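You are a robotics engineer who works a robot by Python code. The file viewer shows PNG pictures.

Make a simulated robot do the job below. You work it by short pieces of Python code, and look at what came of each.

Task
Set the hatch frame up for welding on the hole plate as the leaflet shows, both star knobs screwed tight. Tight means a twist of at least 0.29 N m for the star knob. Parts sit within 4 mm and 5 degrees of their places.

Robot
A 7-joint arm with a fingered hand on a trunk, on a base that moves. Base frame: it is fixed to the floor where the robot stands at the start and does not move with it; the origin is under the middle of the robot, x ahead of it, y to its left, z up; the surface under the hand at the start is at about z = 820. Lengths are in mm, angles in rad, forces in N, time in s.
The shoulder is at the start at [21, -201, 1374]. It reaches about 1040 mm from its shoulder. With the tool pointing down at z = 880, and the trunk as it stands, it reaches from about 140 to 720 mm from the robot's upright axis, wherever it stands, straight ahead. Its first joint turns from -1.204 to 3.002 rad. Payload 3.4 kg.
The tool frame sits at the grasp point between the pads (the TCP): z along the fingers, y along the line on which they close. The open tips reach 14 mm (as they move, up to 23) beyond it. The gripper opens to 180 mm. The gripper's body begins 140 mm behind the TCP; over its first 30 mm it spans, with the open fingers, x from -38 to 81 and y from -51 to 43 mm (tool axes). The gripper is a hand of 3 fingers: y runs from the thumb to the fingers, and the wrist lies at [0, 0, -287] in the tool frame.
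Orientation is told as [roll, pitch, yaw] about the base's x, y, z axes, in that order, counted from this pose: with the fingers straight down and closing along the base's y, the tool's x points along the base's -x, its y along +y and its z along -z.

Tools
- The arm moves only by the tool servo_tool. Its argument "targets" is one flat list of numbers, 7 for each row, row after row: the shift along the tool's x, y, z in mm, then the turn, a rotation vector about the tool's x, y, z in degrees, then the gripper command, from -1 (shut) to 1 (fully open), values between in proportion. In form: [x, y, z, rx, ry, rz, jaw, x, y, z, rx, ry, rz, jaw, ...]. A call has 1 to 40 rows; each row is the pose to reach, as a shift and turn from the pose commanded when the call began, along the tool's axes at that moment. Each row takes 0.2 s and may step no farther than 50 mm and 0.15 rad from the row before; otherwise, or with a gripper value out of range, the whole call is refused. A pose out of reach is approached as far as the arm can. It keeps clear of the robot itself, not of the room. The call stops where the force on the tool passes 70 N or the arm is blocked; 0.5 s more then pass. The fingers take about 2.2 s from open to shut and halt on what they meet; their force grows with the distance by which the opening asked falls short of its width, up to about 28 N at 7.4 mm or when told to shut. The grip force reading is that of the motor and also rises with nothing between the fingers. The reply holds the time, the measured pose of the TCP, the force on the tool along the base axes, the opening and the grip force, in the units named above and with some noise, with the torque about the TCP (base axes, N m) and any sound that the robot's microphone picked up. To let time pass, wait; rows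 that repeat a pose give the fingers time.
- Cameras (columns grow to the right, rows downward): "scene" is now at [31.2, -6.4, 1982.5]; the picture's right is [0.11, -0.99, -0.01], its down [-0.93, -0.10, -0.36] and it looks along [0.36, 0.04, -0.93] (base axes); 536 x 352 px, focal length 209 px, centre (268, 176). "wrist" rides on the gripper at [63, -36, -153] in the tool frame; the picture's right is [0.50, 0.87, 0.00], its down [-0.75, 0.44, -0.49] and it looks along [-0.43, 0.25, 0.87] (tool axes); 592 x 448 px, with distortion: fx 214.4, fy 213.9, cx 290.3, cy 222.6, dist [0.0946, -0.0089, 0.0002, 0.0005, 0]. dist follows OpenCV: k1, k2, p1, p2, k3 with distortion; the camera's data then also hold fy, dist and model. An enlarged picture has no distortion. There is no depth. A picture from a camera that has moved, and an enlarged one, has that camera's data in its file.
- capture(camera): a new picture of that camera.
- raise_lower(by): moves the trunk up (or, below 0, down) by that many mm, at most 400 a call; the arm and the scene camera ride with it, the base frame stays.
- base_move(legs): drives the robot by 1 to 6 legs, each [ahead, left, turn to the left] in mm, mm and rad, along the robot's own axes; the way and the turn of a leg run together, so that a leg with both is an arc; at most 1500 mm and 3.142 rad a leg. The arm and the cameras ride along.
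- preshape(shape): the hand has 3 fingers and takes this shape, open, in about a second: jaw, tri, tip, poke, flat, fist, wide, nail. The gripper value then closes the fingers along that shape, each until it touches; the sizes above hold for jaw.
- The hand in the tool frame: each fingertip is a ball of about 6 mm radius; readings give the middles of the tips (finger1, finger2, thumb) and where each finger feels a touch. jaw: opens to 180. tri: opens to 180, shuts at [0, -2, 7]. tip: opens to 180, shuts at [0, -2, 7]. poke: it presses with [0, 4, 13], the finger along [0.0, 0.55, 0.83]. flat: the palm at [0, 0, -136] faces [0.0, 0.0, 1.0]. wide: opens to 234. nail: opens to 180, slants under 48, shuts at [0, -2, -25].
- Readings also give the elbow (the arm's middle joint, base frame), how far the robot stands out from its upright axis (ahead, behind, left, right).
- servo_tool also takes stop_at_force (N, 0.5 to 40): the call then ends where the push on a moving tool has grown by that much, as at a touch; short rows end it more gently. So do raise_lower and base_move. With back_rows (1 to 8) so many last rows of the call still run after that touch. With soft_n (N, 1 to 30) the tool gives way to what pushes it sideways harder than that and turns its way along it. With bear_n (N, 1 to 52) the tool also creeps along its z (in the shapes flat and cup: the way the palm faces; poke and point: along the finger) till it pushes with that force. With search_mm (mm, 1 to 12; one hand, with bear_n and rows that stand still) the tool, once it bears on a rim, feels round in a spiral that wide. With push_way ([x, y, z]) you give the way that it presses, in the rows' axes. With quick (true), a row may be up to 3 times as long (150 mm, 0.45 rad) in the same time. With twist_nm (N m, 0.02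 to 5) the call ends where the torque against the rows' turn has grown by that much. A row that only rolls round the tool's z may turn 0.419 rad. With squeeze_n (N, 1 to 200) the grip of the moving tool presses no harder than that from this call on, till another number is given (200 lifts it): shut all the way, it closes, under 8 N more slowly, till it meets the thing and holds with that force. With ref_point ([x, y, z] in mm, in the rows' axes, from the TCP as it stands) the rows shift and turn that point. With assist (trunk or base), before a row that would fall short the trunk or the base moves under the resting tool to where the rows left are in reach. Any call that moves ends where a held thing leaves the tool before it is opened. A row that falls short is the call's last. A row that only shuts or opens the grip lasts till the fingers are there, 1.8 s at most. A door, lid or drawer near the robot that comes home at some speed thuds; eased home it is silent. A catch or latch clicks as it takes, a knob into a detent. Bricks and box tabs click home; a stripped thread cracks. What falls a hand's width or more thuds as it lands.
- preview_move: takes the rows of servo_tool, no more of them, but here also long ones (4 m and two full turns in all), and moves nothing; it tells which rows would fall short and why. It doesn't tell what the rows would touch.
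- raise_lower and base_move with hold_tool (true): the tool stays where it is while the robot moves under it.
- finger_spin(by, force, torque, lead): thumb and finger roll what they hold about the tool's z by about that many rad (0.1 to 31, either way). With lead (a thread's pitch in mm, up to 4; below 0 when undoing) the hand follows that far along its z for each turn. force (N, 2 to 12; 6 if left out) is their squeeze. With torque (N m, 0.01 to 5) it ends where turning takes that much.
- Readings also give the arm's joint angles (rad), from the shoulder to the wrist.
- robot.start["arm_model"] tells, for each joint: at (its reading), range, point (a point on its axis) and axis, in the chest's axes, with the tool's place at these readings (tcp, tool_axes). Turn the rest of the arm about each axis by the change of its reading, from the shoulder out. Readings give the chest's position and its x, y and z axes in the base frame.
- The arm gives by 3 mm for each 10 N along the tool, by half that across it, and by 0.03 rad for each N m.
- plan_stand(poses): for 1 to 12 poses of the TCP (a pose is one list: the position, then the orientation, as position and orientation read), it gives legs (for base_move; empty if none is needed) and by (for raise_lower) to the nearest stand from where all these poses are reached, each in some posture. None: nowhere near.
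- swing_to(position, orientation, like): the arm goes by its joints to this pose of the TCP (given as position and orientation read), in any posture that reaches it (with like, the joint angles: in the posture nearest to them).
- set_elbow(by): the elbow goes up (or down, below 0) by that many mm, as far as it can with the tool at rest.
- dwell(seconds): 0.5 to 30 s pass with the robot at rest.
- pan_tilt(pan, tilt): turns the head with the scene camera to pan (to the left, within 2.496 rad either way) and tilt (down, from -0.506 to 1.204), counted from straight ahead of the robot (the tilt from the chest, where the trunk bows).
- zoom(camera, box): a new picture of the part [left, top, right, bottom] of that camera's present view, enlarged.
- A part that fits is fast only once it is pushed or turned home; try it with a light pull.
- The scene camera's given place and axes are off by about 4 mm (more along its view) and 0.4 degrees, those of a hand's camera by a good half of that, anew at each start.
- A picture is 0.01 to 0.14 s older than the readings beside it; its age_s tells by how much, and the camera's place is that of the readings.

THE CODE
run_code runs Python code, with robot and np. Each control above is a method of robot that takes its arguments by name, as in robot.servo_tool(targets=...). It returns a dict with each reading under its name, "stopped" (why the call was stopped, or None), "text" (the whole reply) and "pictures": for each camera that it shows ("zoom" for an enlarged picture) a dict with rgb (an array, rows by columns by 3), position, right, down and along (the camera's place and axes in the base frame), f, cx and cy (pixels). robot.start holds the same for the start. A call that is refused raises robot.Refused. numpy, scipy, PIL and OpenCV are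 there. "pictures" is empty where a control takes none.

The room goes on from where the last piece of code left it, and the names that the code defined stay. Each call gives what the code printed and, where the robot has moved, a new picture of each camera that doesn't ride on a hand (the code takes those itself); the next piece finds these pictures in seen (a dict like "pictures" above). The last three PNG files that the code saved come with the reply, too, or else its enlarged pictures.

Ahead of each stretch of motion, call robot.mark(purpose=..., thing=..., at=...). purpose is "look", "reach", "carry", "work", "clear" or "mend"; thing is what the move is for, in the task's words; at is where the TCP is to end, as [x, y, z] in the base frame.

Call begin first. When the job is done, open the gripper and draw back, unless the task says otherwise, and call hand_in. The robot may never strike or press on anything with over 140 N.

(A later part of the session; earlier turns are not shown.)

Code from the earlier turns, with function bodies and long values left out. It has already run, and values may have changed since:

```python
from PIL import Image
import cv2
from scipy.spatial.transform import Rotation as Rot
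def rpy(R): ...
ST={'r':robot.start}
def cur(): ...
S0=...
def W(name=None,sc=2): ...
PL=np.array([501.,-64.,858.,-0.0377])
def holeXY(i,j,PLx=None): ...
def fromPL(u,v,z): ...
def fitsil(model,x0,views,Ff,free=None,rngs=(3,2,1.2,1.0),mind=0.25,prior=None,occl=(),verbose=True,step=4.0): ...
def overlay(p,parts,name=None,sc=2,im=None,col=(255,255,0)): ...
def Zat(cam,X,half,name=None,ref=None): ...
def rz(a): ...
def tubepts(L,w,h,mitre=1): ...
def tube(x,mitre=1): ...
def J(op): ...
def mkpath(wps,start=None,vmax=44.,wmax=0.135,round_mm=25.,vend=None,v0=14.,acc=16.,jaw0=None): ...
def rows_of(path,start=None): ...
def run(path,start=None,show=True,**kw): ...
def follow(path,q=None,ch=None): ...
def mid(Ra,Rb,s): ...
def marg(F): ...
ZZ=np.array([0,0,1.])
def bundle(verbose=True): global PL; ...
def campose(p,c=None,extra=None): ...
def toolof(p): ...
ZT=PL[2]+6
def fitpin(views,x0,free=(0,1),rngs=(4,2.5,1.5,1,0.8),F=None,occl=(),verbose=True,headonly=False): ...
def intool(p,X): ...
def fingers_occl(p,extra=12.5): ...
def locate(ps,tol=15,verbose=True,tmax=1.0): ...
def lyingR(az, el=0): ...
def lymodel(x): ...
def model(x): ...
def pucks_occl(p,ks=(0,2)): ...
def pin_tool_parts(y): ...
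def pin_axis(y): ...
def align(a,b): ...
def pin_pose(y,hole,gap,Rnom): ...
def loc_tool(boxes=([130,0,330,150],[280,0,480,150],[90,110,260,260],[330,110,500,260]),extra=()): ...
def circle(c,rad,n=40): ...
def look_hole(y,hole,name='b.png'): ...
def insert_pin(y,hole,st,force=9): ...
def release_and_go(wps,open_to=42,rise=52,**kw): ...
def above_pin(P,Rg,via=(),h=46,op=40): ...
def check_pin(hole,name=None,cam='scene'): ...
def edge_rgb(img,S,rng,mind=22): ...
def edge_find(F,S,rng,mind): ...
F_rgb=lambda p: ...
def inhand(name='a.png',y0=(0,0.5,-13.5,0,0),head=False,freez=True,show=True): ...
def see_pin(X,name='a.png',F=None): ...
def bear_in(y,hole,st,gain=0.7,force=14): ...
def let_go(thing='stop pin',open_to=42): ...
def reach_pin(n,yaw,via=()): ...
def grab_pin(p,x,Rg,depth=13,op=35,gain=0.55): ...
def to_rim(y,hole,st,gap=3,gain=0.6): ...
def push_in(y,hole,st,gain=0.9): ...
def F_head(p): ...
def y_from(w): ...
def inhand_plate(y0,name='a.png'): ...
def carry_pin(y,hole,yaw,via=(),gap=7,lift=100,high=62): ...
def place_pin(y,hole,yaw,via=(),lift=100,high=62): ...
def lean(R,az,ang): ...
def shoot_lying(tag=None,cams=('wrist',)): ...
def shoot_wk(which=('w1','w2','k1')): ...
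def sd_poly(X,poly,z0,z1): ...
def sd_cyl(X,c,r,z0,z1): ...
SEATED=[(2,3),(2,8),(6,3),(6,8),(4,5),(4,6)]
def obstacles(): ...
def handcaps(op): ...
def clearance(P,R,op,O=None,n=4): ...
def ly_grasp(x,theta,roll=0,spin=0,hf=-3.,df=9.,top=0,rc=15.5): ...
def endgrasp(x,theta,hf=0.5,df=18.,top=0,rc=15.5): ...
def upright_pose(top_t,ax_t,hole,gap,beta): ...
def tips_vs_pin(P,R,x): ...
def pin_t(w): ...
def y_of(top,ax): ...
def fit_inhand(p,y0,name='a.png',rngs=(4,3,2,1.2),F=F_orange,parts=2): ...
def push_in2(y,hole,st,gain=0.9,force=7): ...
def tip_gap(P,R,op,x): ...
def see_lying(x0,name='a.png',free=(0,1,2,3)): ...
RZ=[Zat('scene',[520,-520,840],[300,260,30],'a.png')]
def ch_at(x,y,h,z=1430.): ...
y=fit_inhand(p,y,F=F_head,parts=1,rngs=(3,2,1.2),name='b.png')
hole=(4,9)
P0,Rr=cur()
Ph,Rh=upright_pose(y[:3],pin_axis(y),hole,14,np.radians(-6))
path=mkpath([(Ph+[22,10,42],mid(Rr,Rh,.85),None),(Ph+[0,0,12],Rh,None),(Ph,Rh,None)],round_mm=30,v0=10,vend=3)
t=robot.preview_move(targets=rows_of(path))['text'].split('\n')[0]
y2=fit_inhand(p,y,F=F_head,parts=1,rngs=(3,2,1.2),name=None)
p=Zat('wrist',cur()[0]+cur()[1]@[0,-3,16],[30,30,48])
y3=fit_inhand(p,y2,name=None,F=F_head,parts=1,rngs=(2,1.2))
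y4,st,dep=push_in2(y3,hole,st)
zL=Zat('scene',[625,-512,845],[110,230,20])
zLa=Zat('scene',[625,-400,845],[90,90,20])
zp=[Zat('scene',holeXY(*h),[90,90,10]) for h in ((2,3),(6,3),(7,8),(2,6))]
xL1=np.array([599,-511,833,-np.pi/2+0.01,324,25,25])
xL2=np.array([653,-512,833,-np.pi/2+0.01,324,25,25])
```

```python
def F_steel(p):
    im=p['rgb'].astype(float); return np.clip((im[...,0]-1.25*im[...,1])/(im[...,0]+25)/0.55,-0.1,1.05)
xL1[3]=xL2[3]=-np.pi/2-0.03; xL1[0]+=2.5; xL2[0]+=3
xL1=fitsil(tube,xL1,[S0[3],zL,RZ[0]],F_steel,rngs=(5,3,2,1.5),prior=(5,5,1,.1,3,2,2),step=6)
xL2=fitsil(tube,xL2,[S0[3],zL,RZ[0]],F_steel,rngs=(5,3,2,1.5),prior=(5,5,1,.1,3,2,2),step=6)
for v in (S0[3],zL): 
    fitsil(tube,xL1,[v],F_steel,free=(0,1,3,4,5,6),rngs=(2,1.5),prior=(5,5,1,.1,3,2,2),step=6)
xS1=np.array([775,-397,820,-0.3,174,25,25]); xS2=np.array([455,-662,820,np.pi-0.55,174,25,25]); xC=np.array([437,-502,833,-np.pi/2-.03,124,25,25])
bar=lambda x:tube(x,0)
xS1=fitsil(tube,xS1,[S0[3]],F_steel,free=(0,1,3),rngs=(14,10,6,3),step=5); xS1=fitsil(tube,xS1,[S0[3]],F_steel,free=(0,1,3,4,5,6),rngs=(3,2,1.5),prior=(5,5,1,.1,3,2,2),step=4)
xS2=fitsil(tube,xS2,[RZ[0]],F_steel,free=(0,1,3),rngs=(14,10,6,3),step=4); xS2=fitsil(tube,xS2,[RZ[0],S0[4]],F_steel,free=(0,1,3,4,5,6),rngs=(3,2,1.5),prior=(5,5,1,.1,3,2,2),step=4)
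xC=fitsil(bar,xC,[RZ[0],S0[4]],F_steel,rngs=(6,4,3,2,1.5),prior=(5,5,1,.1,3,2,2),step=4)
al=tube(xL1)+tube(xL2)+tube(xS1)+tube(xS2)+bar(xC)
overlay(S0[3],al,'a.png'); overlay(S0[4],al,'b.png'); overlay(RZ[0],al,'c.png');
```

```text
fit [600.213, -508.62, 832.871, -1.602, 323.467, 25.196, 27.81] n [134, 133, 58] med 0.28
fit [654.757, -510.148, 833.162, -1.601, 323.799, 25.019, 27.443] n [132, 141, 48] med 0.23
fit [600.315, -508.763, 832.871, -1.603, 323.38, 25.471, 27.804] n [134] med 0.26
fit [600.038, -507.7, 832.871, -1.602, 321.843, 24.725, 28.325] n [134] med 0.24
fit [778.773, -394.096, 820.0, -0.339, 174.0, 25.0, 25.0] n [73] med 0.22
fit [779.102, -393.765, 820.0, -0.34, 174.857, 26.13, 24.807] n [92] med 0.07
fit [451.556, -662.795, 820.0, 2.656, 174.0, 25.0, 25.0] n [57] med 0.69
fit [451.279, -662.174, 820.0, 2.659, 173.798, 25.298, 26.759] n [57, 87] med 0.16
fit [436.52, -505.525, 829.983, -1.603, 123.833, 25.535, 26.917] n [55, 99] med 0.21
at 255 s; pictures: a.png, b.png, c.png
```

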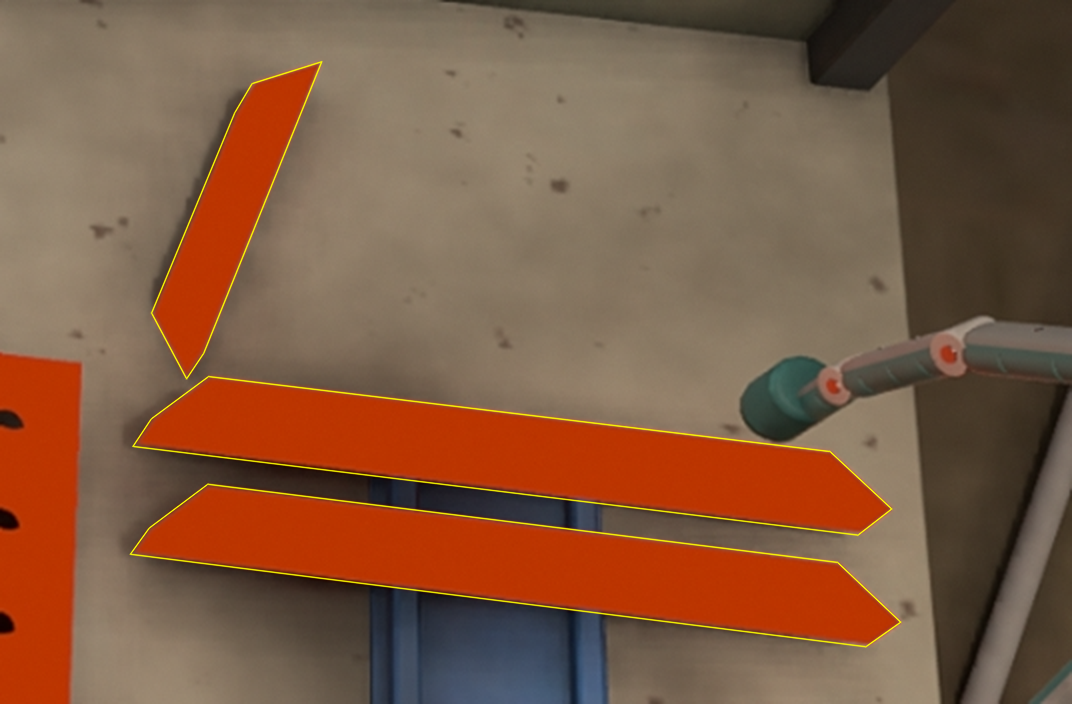

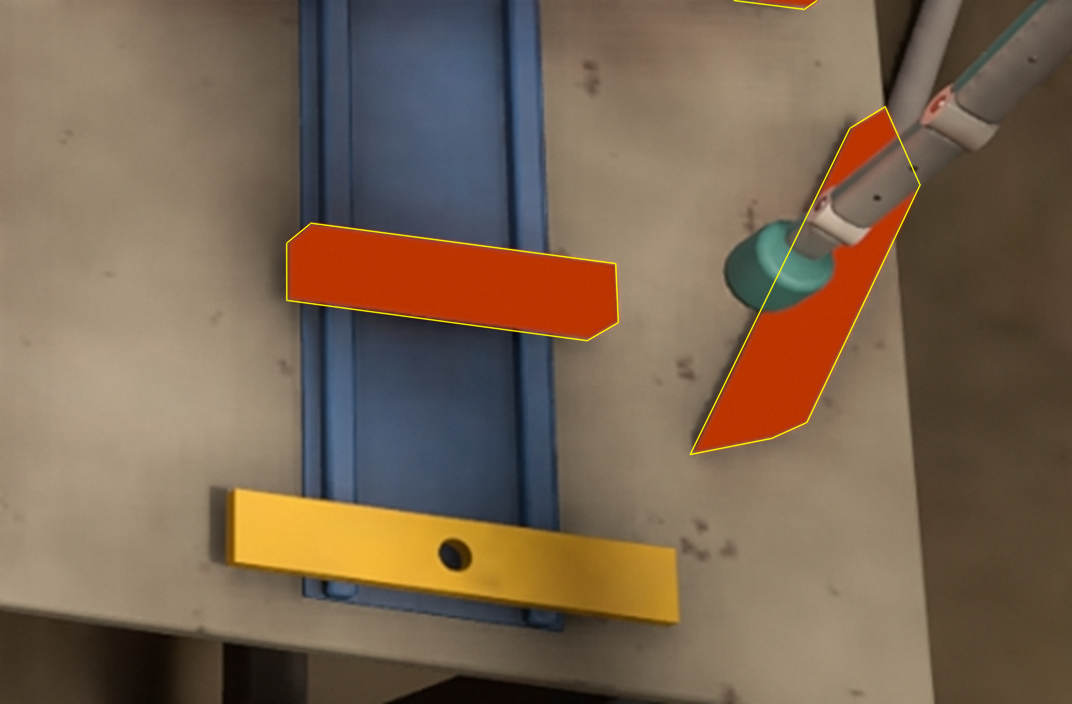

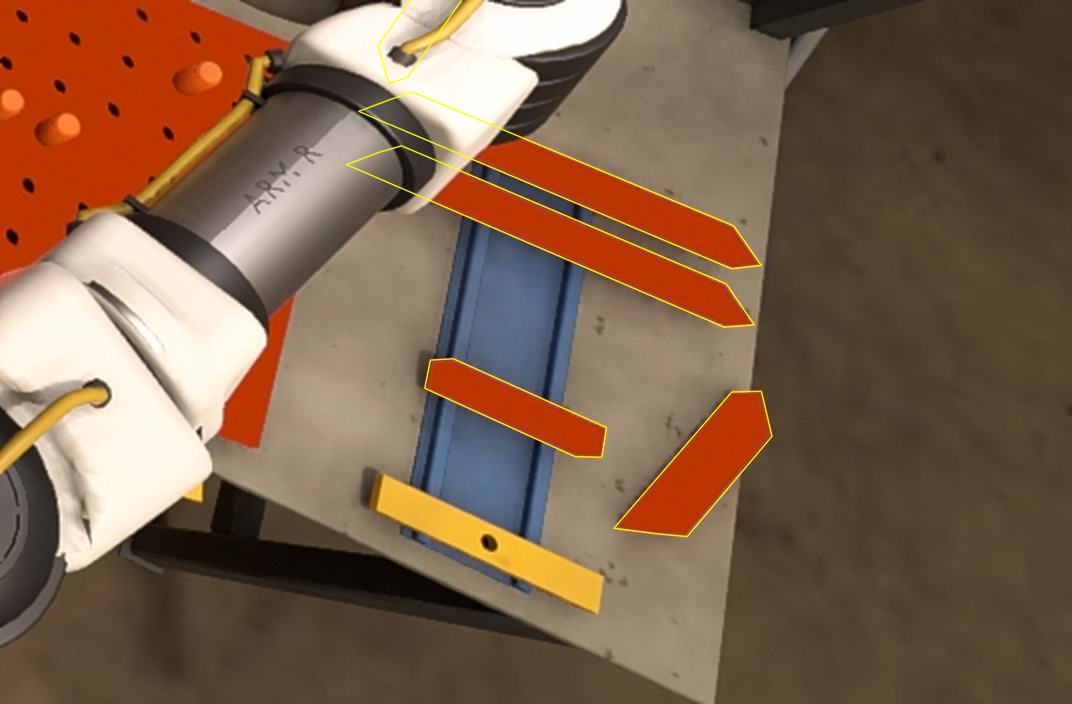

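```python
def bar_grasp(x,side,depth=10.,off=0.,cy=6.2,H=25.,single=0):
    """x: tube pose; side +1: thumb on the tube's +y side (short side); off: along the tube"""
    ex=rz(x[3])[:,0]; ey=rz(x[3])[:,1]; ty=-side*ey; tz=-ZZ; R=np.stack([np.cross(ty,tz),ty,tz],1)
    P=x[:3]+ex*off+ty*cy+ZZ*(H-depth+7)
    return P,R@Rot.from_rotvec([0,0,-single*2*np.pi/3]).as_matrix()
def slot(name,L=None):
    a=PL[3]
    return {'back':np.r_[fromPL(75.,0,ZT),a+np.pi/2],'front':np.r_[fromPL(-75.,0,ZT),a-np.pi/2],'left':np.r_[fromPL(0,149.5,ZT),a+np.pi],'right':np.r_[fromPL(0,-149.5,ZT),a],'cross':np.r_[fromPL(0,0,ZT),a]}[name]
xL1[4:]=xL2[4:]=(322,25,25)
Pg,Rg=bar_grasp(xL1,+1); Pp,Rp_=bar_grasp(slot('back'),+1); print(Pg,rpy(Rg),Pp,rpy(Rp_))
P0,Rr=cur()
p1=mkpath([(P0+[0,0,55],Rr,None),(np.array([565,-420,945]),mid(Rr,Rg,.8),J(56)),(Pg+[0,0,75],Rg,J(57)),(Pg+[0,0,42],Rg,J(57))],round_mm=36,v0=9,vend=5,jaw0=J(39))
F1=follow(p1); print(len(p1),marg(F1).round(2),F1[:,7].max().round(2)); print([min(clearance(P,R,40).items(),key=lambda kv:kv[1]) for P,R,j in p1])
def spin(R,a): return rz(a)@R
p2=mkpath([(Pg+[0,0,100],Rg,None),(np.array([580,-360,960]),spin(Rg,-1.05),None),(np.array([565,-220,960]),spin(Rg,-2.1),None),(Pp+[0,-20,80],Rp_,None),(Pp,Rp_,None)],start=(Pg,Rg))
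F2=follow(p2,F1[-1,:7]); print(len(p2),marg(F2).round(2),F2[:,7].max().round(2),F2[-1,:7].round(2))
```

```text
[ 594.02 -508.43  854.87] [0.   0.   1.54] [580.28 -58.64 883.99] [ 0.   0.  -1.6]
12 [1.62 1.09 0.66 0.56 1.12 0.69 0.54] 0.0
[('pin49', 5.9), ('pin49', 17.7), ('pin49', 36.4), ('pin49', 50.0), ('plate', 70.2), ('plate', 83.8), ('plate', 106.4), ('bench', 104.0), ('bench', 98.2), ('bench', 86.4), ('bench', 72.0), ('bench', 63.7)]
30 [1.92 1.05 0.91 0.4  1.46 0.5  0.54] 0.0 [ 0.98  0.67 -1.51  1.79  1.05 -1.38  1.49]
at 255 s; pictures: none, as the robot has not moved
```

```python
let_go(open_to=39)
robot.mark(purpose='reach',thing='long tube',at=[float(v) for v in Pg])
P0,Rr=cur()
p1=mkpath([(P0+[0,0,55],Rr,None),(np.array([565,-420,945]),mid(Rr,Rg,.8),J(56)),(Pg+[0,0,75],Rg,J(57)),(Pg+[0,0,42],Rg,J(57))],round_mm=36,v0=9,vend=5)
run(p1); w=W('w.png')
def tube_views(x,n=3):
    ex=rz(x[3])[:,0]; out=[]
    for s in ((-1,0,1) if n==3 else (-1,1)):
        try: out.append(Zat('wrist',x[:3]+ex*s*(x[4]/2-22)+[0,0,12],[48,48,20]))
        except Exception as e: print('no view',s,e)
    return out
V=tube_views(xL1); overlay(V[0],tube(xL1),'a.png'); overlay(V[2],tube(xL1),'b.png');
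```

```text
t 259.5 stop None pos [598.9, -507.3, 895.6] ori [0.0, 0.0, 1.541] F [-0.1, 0.0, -1.7] M [0.0, 0.02, 0.02] open 56.8 gf 0.0
    fingertips: [[29.5, 16.9, 6.9], [-30.4, 16.5, 6.2], [-0.3, -35.3, 6.8]] | joint angles: [1.351, 1.426, -2.007, 1.747, 1.393, -0.935, -2.421] | joints allow a turn about the tool's z of: [5.411, -0.524] | stops so far: 1
at 260 s; pictures: scene, w.png, a.png, b.png
```

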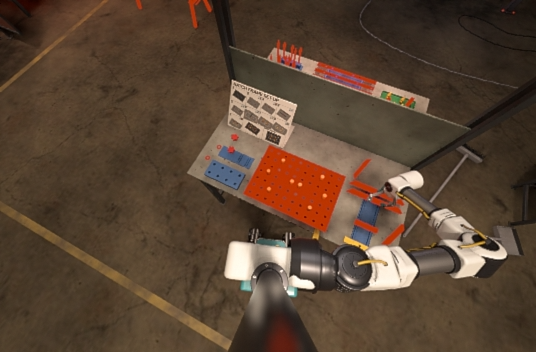

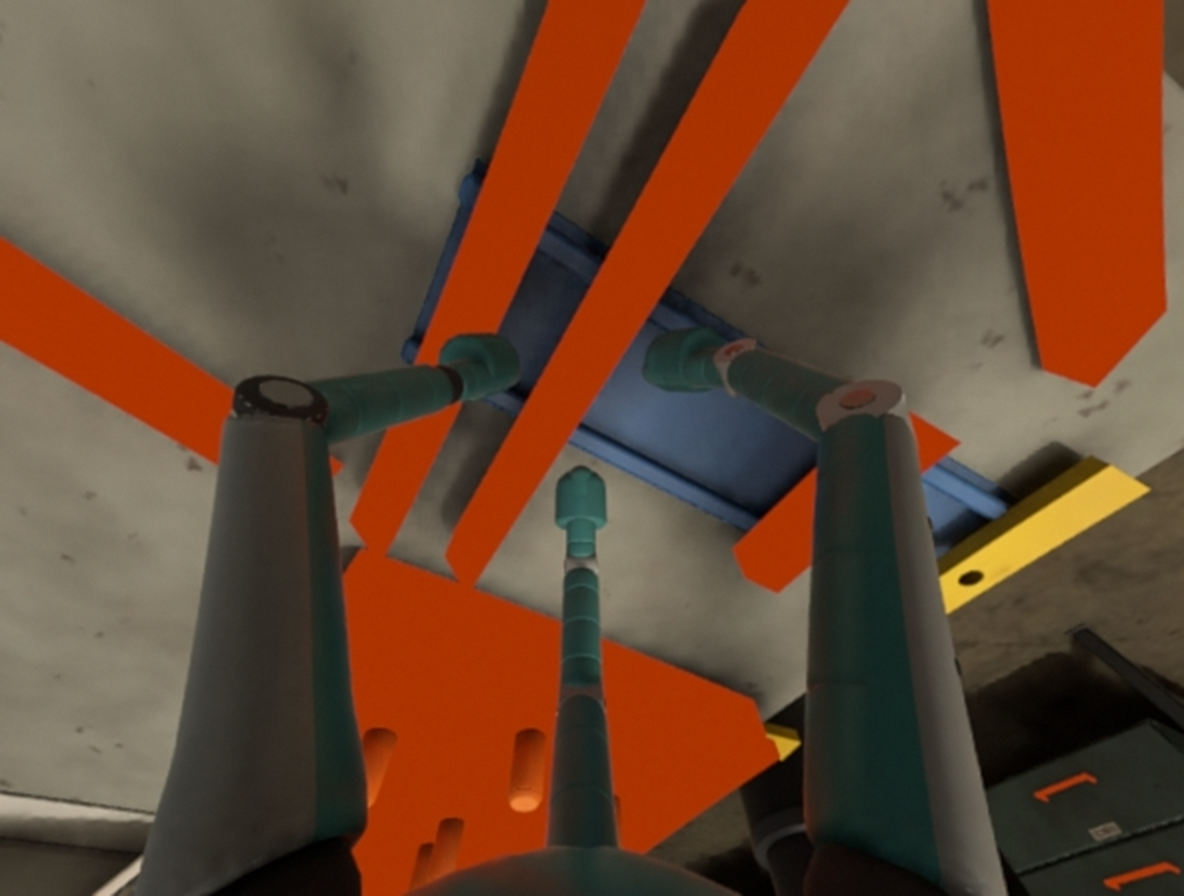

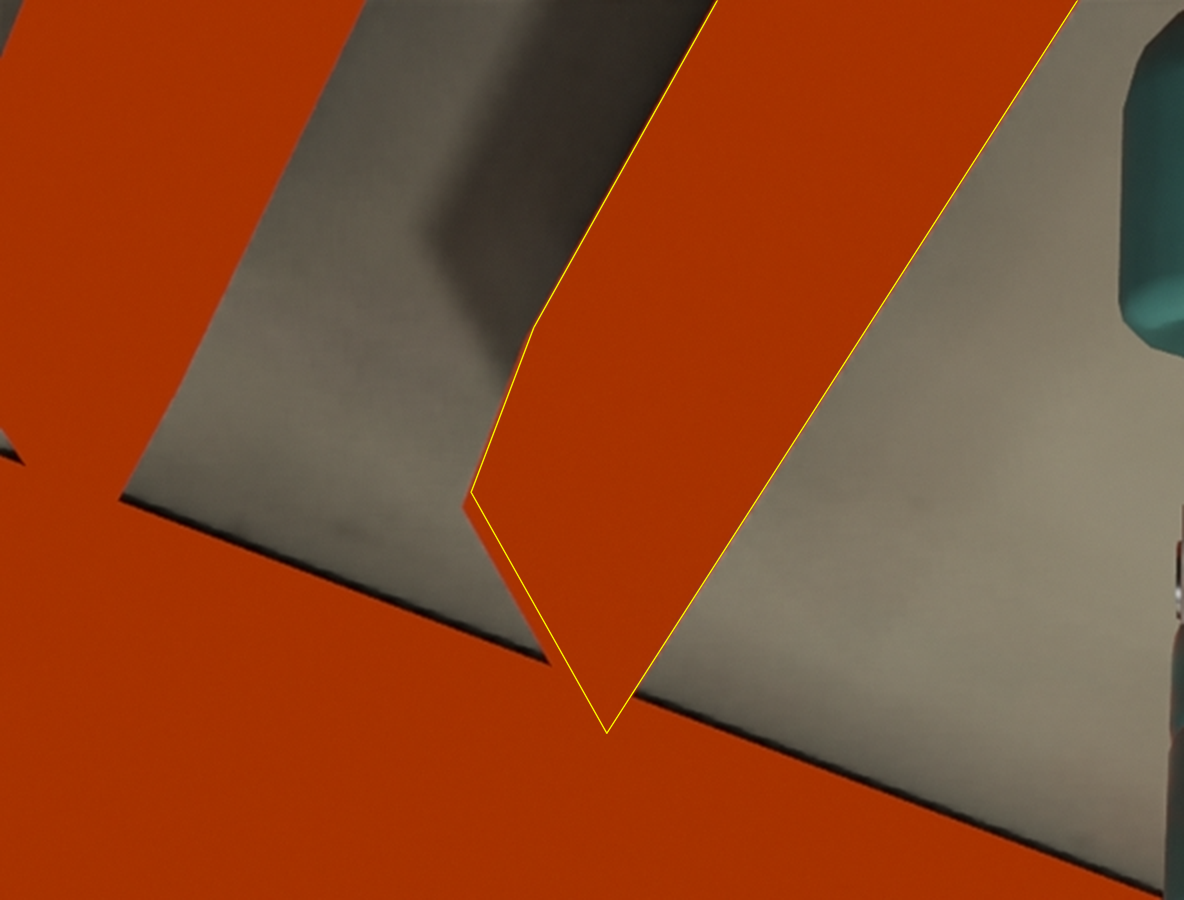

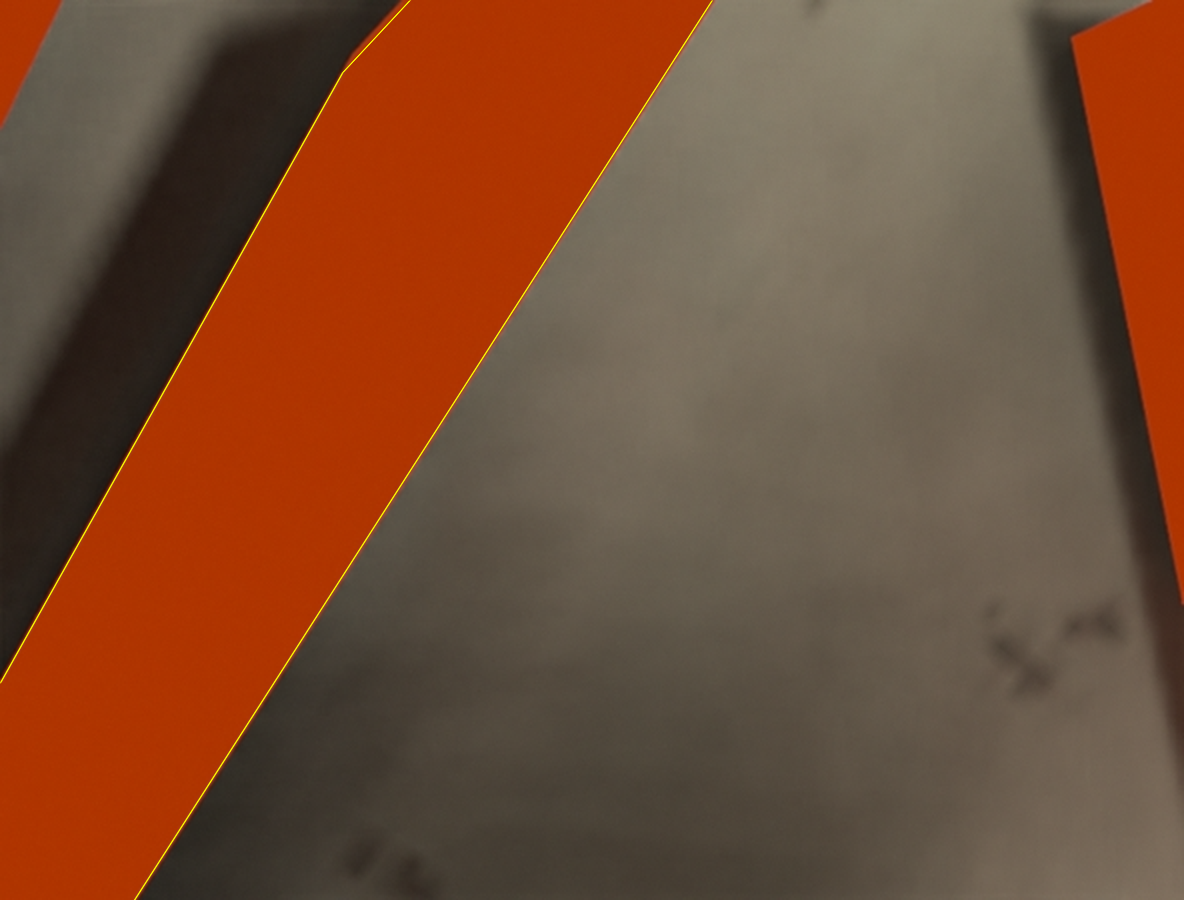

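```python
oc=fingers_occl(V[1])
xa=fitsil(tube,xL1,V,F_steel,rngs=(3,2,1,.7),prior=(4,4,2,.05,3,1,1),step=6,occl=oc)
V2=tube_views(xL2); xb=fitsil(tube,xL2,V2,F_steel,rngs=(3,2,1,.7),prior=(4,4,2,.05,3,1,1),step=6,occl=oc)
x_=xa.copy(); x_[5:]=25; x_=fitsil(tube,x_,V,F_steel,free=(0,1,2,3,4),rngs=(2,1,.7),step=6,occl=oc)
x_=xb.copy(); x_[5:]=25; x_=fitsil(tube,x_,V2,F_steel,free=(0,1,2,3,4),rngs=(2,1,.7),step=6,occl=oc)
overlay(V[0],tube(xa),'a.png'); overlay(V[1],tube(xa)+tube(xb),'b.png')
zs=[Zat('scene',xx[:3]+[0,0,12],[110,70,20]) for xx in (xS1,xS2)]; zc_=Zat('scene',xC[:3]+[0,0,12],[70,90,20])
zp=[Zat('scene',holeXY(*h),[90,90,10]) for h in ((2,3),(6,3),(6,9),(2,9))]; locate(zp+zs+[zc_])
x_=xS1.copy(); x_[5:]=25; xS1b=fitsil(tube,x_,[zs[0]],F_steel,free=(0,1,3,4),rngs=(3,2,1),step=5)
x_=xC.copy(); x_[5:]=25; x_[2]=833; xCb=fitsil(bar,x_,[zc_],F_steel,free=(0,1,3,4),rngs=(3,2,1),step=5)
check_pin((4,9),'c.png');
```

```text
fit [600.718, -509.859, 832.985, -1.602, 322.131, 24.953, 28.171] n [129, 172, 151] med 0.06
fit [655.61, -511.826, 833.062, -1.602, 321.599, 25.564, 25.08] n [64, 112, 127] med 0.06
fit [601.172, -510.116, 837.956, -1.602, 318.332, 25.0, 25.0] n [128, 173, 150] med 0.06
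Traceback (most recent call last):
  File "code123", line 5, in <module>
    x_=xb.copy(); x_[5:]=25; x_=fitsil(tube,x_,V2,F_steel,free=(0,1,2,3,4),rngs=(2,1,.7),step=6,occl=oc)
                                ~~~~~~^^^^^^^^^^^^^^^^^^^^^^^^^^^^^^^^^^^^^^^^^^^^^^^^^^^^^^^^^^^^^^^^^^
  File "code15", line 76, in fitsil
    s=least_squares(res,x[free],loss='cauchy',f_scale=0.3,x_scale='jac'); x[free]=s.x
  File "code15", line 75, in res
    return np.concatenate(R)
           ~~~~~~~~~~~~~~^^^
ValueError: need at least one array to concatenate
at 260 s; pictures: 668_zoom.png, 670_zoom.png, 672_zoom.png
```

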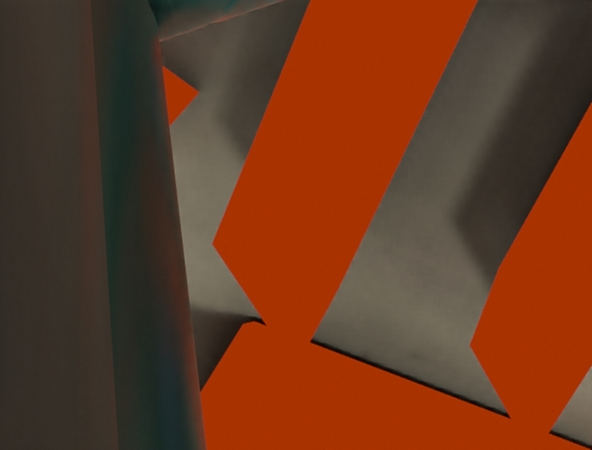

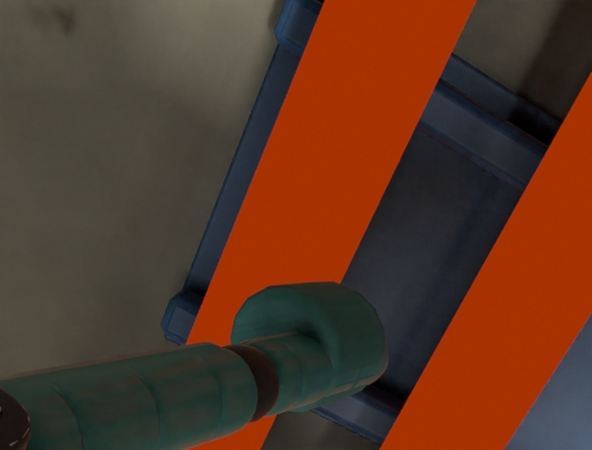

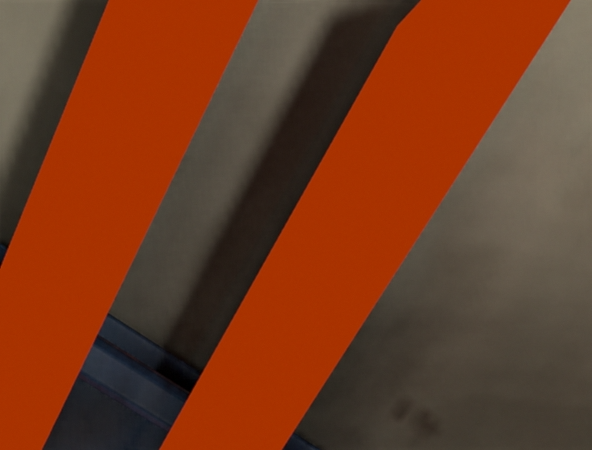

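```python
xa2=fitsil(tube,xa,V,F_rgb,rngs=(1,.7,.6),prior=(4,4,2,.05,3,1,1),step=5,occl=oc)
x_=xa2.copy(); x_[2]=xa2[2]+xa2[6]-25; x_[5:]=25; xa3=fitsil(tube,x_,V,F_rgb,free=(0,1,2,3,4),rngs=(1.5,1,.7),step=5,occl=oc)
xb2=fitsil(tube,xb,V2,F_rgb,rngs=(1,.7,.6),prior=(4,4,2,.05,3,1,1),step=5,occl=oc)
zs=[Zat('scene',xx[:3]+[0,0,12],[110,70,20]) for xx in (xS1,xS2)]; zc_=Zat('scene',xC[:3]+[0,0,12],[70,90,20])
zp=[Zat('scene',holeXY(*h),[90,90,10]) for h in ((2,3),(6,3),(6,9),(2,9))]; locate(zp+zs+[zc_])
x_=xS1.copy(); x_[5:]=25; x_=fitsil(tube,x_,[zs[0]],F_steel,free=(0,1,3,4),rngs=(3,2),step=5); xS1b=fitsil(tube,x_,[zs[0]],F_rgb,free=(0,1,3,4,5,6),rngs=(2,1.5),prior=(4,4,2,.05,3,1,1),step=4)
x_=xC.copy(); x_[5:]=25; x_[2]=833; x_=fitsil(bar,x_,[zc_],F_steel,free=(0,1,3,4),rngs=(3,2),step=5); xCb=fitsil(bar,x_,[zc_],F_rgb,free=(0,1,3,4,5,6),rngs=(2,1.5),prior=(4,4,2,.05,3,1,1),step=4)
overlay(V[0],tube(xa2),'a.png'); overlay(zs[0],tube(xS1b),'b.png'); check_pin((4,9),'c.png');
```

```text
fit [600.517, -509.352, 833.316, -1.603, 323.089, 24.827, 26.872] n [155, 206, 181] med 0.03
fit [600.625, -509.169, 835.267, -1.602, 322.484, 25.0, 25.0] n [156, 206, 182] med 0.03
fit [655.618, -511.397, 833.032, -1.602, 321.719, 25.292, 25.036] n [76, 135, 154] med 0.02
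located by 46 holes: shift [2.15 2.53 1.4 ] turn [-2.8  0.9  0.2] mrad; rms 0.14
fit [778.703, -393.993, 820.0, -0.339, 174.06, 25.0, 25.0] n [134] med 0.13
fit [779.01, -393.964, 820.0, -0.341, 173.262, 24.975, 24.701] n [166] med 0.02
fit [436.016, -505.128, 833.0, -1.604, 124.316, 25.0, 25.0] n [150] med 0.28
fit [435.715, -505.12, 833.0, -1.602, 123.608, 25.143, 25.272] n [188] med 0.04
at 260 s; pictures: a.png, b.png, c.png
```

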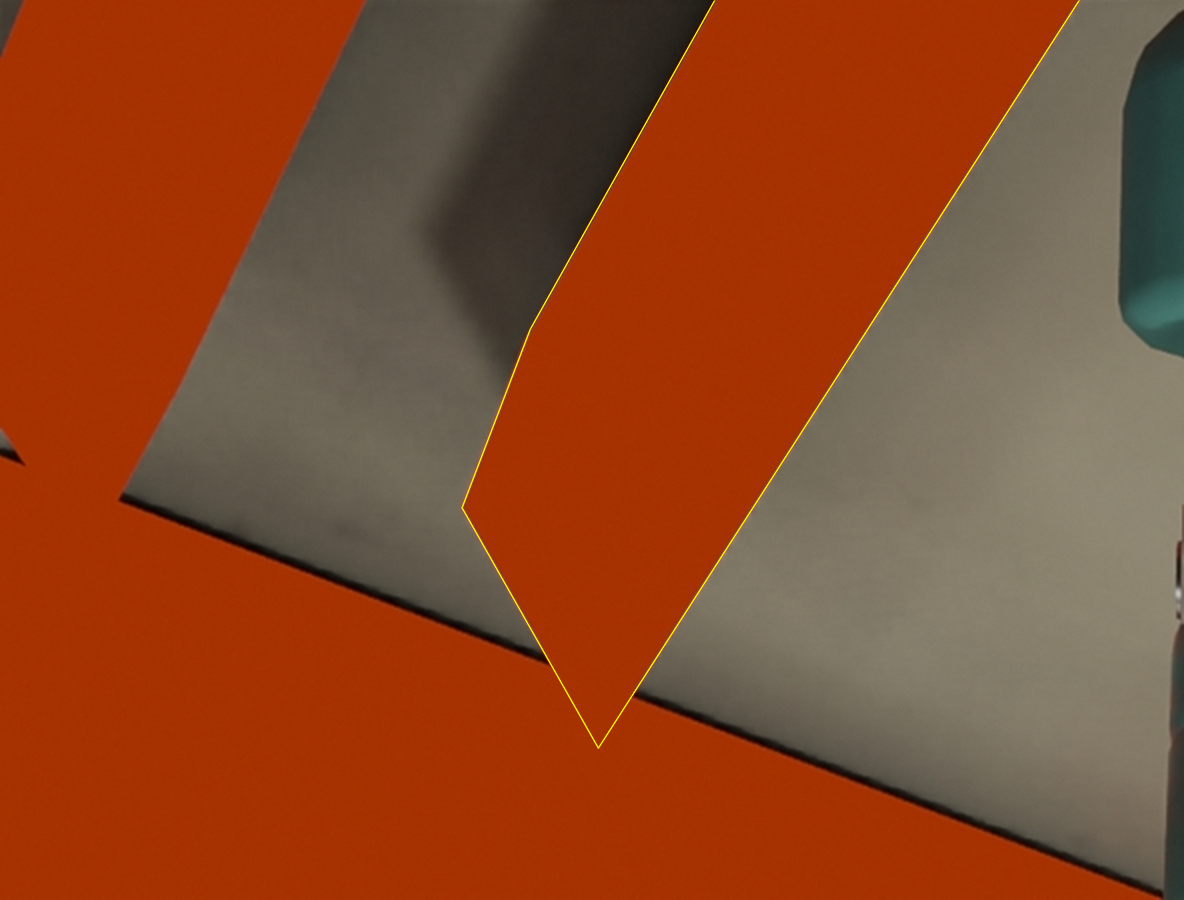

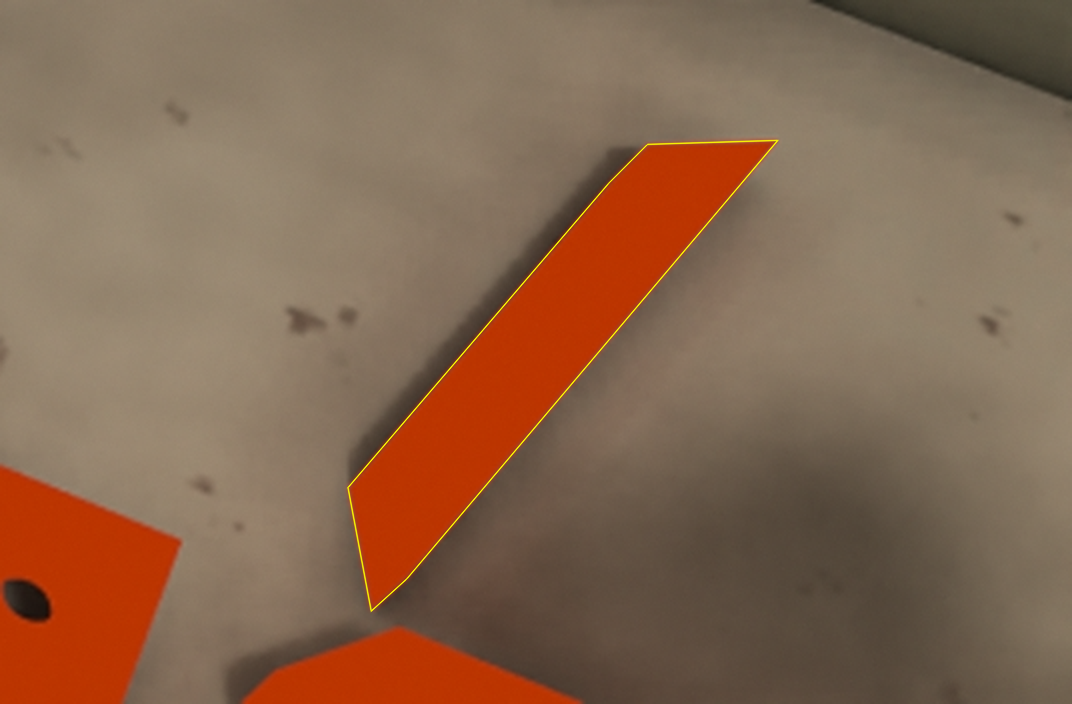

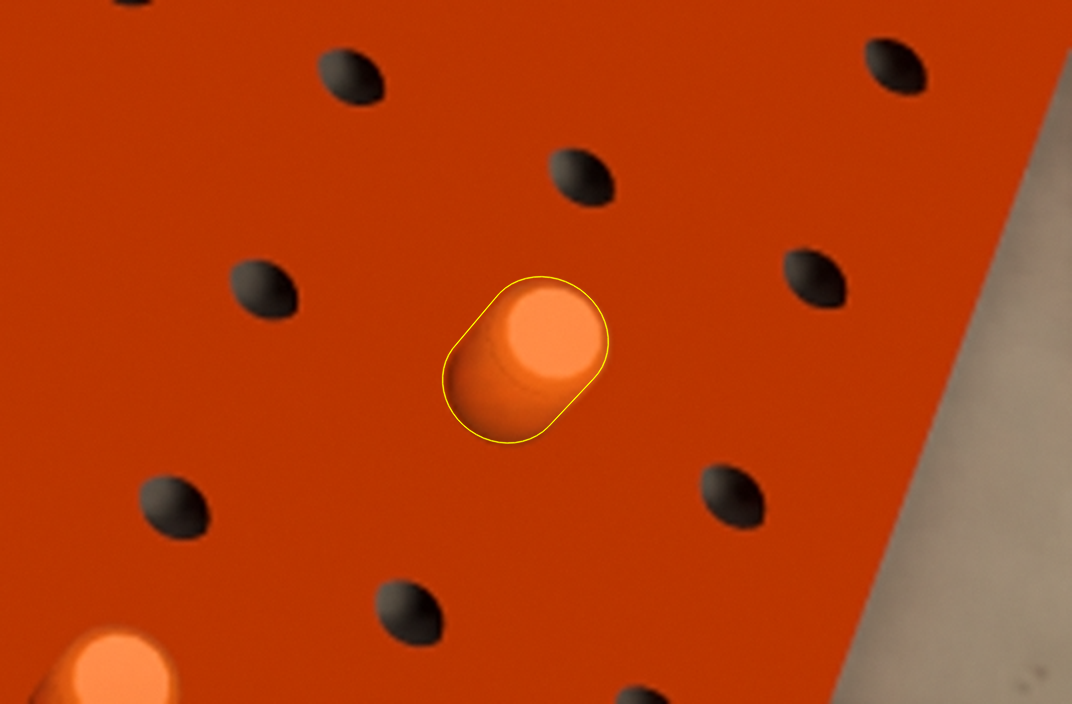

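```python
LL,LS,LC=323.,173.3,123.6
xa=xa3.copy(); xa[4]=LL; xa[2]=834.6
st=toolof(V[1]); Pg,Rg=bar_grasp(xa,+1); Pt=Pg.copy(); Pt[:2]=st[0][:2]+0.7*(Pg-st[0])[:2]; print(st[0],Pg)
path=mkpath([(Pt+[0,0,22],Rg,J(57)),(Pt,Rg,J(56))],start=st,vmax=18,v0=8,vend=4,round_mm=10)
run(path+[path[-1]],start=st)
def tube6(z,L,mitre=1):   # z: centre of the underside (3), rotation vector (3)
    return tubepts(L,25,25,mitre)@Rot.from_rotvec(z[3:6]).as_matrix().T+z[:3]
def rel_tube(x,P,R):
    """pose of the tube in the tool frame: position, rotation matrix"""
    return R.T@(x[:3]-P),R.T@rz(x[3])
def see_tube(x,mitre=1,free=(0,1,3),name='a.png',n=3):
    V=tube_views(x,n); oc=fingers_occl(V[0]); m=lambda x:tube(x,mitre)
    x=fitsil(m,x,V,F_steel,free=[f for f in free if f!=2],rngs=(5,3,2),step=7,occl=oc,verbose=False)
    x=fitsil(m,x,V,F_rgb,free=free,rngs=(1.5,1,.7),prior=(4,4,1,.05,3,1,1),step=5,occl=oc)
    if name: overlay(V[len(V)//2],m(x),name)
    P,R=toolof(V[0]); T=(np.array(ST['r']['fingertips'])@R.T+P-x[:3])@rz(x[3]); print('tips along, across, up',T.round(1).tolist())
    return V,x
V,xb=see_tube(xa,free=(0,1,2,3))
```

```text
[ 597.22 -506.52  896.4 ] [ 594.43 -508.97  856.6 ]
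t 260.6 stop None pos [595.3, -509.8, 856.6] ori [0.002, 0.0, 1.541] F [0.1, 0.6, 0.1] M [0.02, 0.02, 0.04] open 56.8 gf 0.0
    fingertips: [[29.5, 16.9, 6.9], [-30.4, 16.5, 6.2], [-0.3, -35.3, 6.8]] | joint angles: [1.274, 1.37, -2.028, 1.677, 1.389, -0.84, -2.416] | joints allow a turn about the tool's z of: [5.411, -0.524] | stops so far: 1
fit [601.05, -509.084, 834.146, -1.601, 323.0, 25.0, 25.0] n [139, 172, 145] med 0.04
tips along, across, up [[29.9, -23.0, 15.4], [-30.0, -22.7, 16.2], [0.0, 29.2, 15.5]]
at 261 s; pictures: scene, a.png
```

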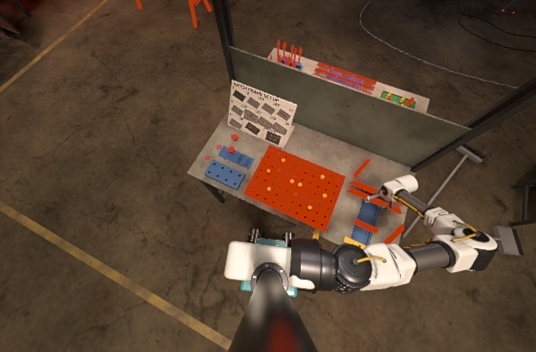

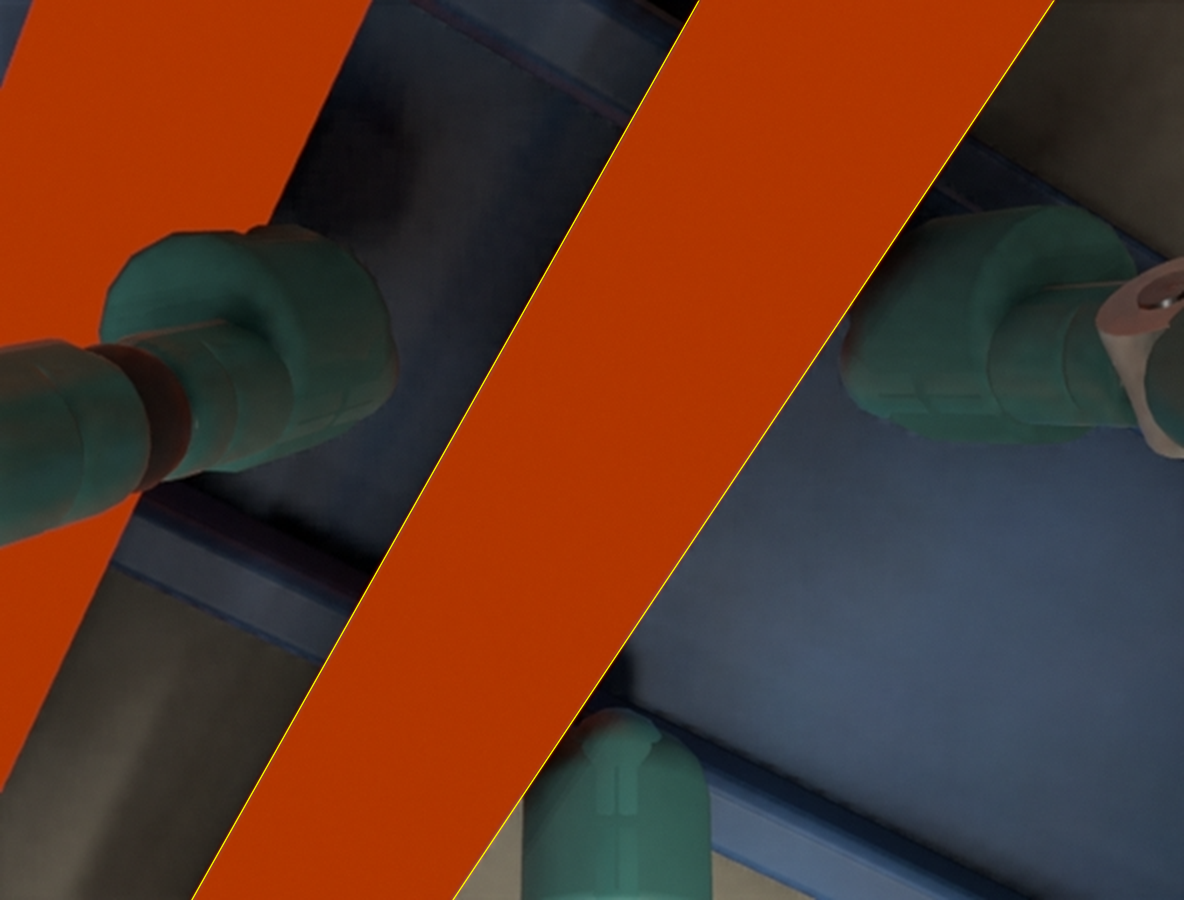

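```python
P,R=cur()
r=run([(P,R,-1),(P,R,-1)],start=(P,R),squeeze_n=24)
V,xc=see_tube(xb,free=(0,1,2,3),name='a.png')
```

```text
t 262.4 stop None pos [595.4, -509.7, 856.1] ori [0.0, 0.0, 1.541] F [-1.0, 1.3, -0.6] M [-0.01, -0.03, 0.01] open 29.3 gf 23.9
    mean force: [-0.59, 0.1, -0.15] | fingertips: [[5.1, 9.0, 3.3], [-4.1, 9.7, 3.8], [0.7, -22.6, 6.2]] | touch: [[4.0, 6.4, 3.3], [-2.9, 5.7, 4.0], [0.1, -18.9, 6.2]] | joint angles: [1.274, 1.37, -2.028, 1.676, 1.388, -0.838, -2.416] | joints allow a turn about the tool's z of: [5.411, -0.524] | stops so far: 1
fit [602.026, -508.751, 833.601, -1.605, 323.0, 25.0, 25.0] n [132, 127, 156] med 0.04
tips along, across, up [[5.9, -15.9, 19.1], [-3.3, -16.6, 18.6], [1.3, 15.7, 16.1]]
at 262 s; pictures: scene, a.png
```

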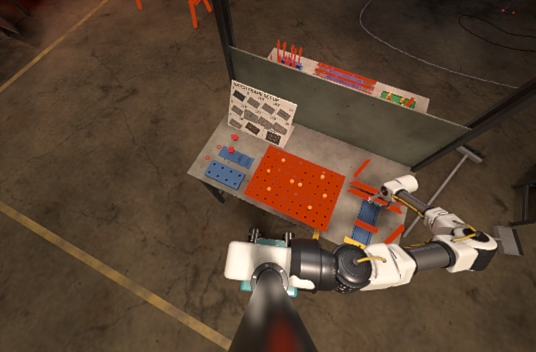

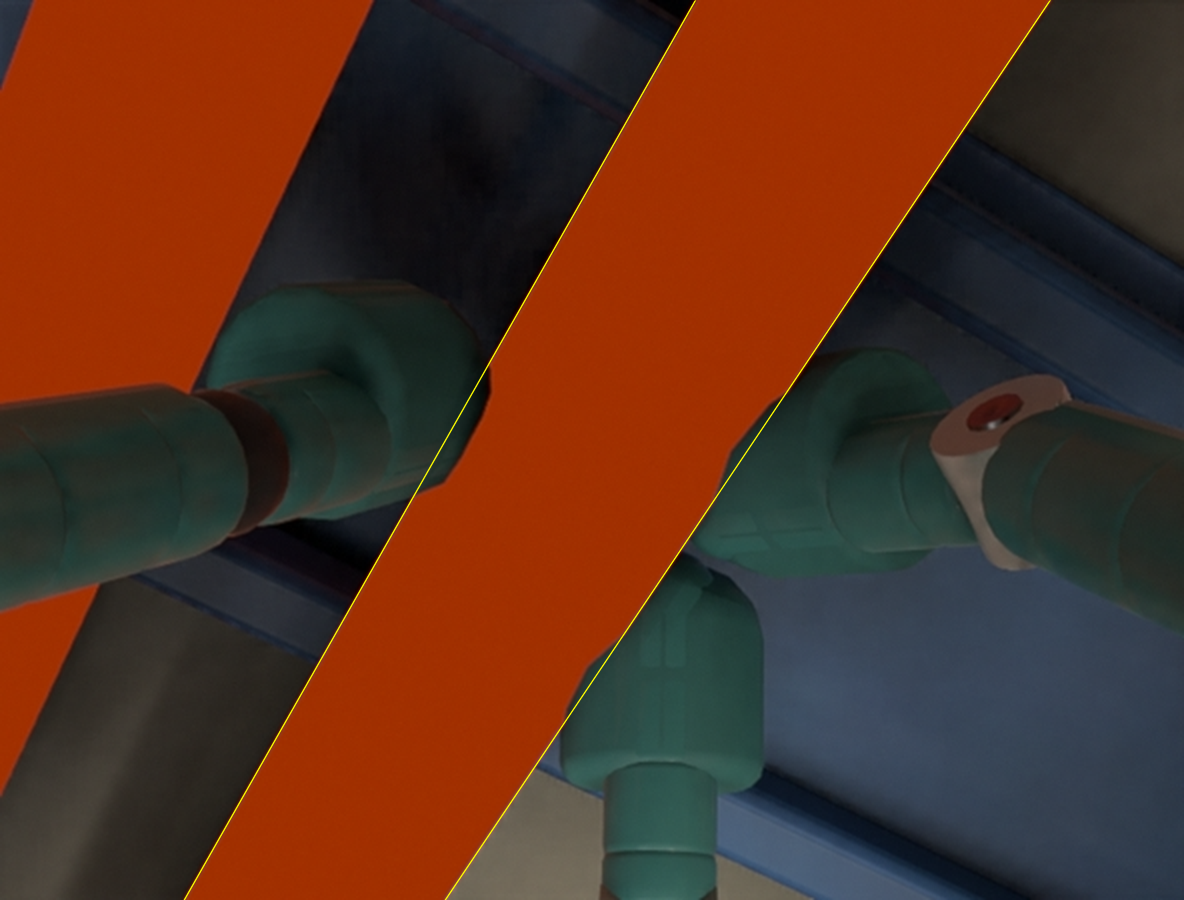

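```python
Pq,Rq=toolof(V[0]); tp,tR=rel_tube(xc,Pq,Rq); zt=np.r_[tp,0,0,0]; tR0=tR
Pp,Rp_=bar_grasp(slot('back'),+1)
robot.mark(purpose='carry',thing='long tube',at=[float(v) for v in Pp])
P,R=cur(); run(mkpath([(P+[0,0,60],R,None)],start=(P,R),v0=5,vend=8,vmax=18,acc=5),start=(P,R))
def held_model(z,L,tR0,mitre=1): return tubepts(L,25,25,mitre)@(Rot.from_rotvec(z[3:6]).as_matrix()@tR0).T+z[:3]
def see_held(z,L,tR0,mitre=1,rngs=(6,4,2),name='a.png',scene=True):
    P,R=cur(); c=P+R@z[:3]; ex=R@Rot.from_rotvec(z[3:6]).as_matrix()@tR0[:,0]; V=[]
    for s in (-1,-.45,.45,1) if L>200 else (-1,0,1):
        try: V.append(Zat('wrist',c+ex*s*(L/2-22)+[0,0,12],[48,48,22]))
        except Exception as e: pass
    P,R=toolof(V[0]); oc=fingers_occl(V[0]); m=lambda z:[held_model(z,L,tR0,mitre)@R.T+P]
    z=fitsil(m,z,V,F_steel,rngs=rngs,prior=(2,1,1.5,.02,.05,.03),step=7,occl=oc,verbose=False)
    z=fitsil(m,z,V,F_rgb,rngs=(1.5,1,.7),prior=(2,1,1.5,.03,.05,.03),step=5,occl=oc)
    if name:
        ims=[cv2.resize(overlay(v,m(z)),(592,448),interpolation=cv2.INTER_AREA) for v in V]
        while len(ims)<4: ims.append(ims[0]*0)
        Image.fromarray(np.vstack([np.hstack(ims[:2]),np.hstack(ims[2:4])])).save(name)
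    return z,V
zt,V=see_held(zt,LL,tR0); print(zt); w=W('w.png')
```

```text
t 264.3 stop None pos [597.7, -509.7, 915.9] ori [0.002, -0.001, 1.541] F [-0.7, -0.1, -4.9] M [0.03, 0.05, -0.02] open 28.2 gf 24.4
    fingertips: [[6.3, 5.4, 4.5], [-3.3, 6.4, 3.1], [0.2, -24.5, 7.7]] | touch: [[6.3, 3.2, 4.9], [-2.8, 2.8, 6.6], [-0.3, -23.0, 6.9]] | joint angles: [1.347, 1.464, -1.95, 1.782, 1.395, -0.993, -2.431] | joints allow a turn about the tool's z of: [5.411, -0.524] | stops so far: 1
fit [-0.709, -9.931, 22.73, -0.011, -0.01, -0.042] n [65, 105, 178, 141] med 0.04
[-0.71 -9.93 22.73 -0.01 -0.01 -0.04]
at 264 s; pictures: scene, a.png, w.png
```

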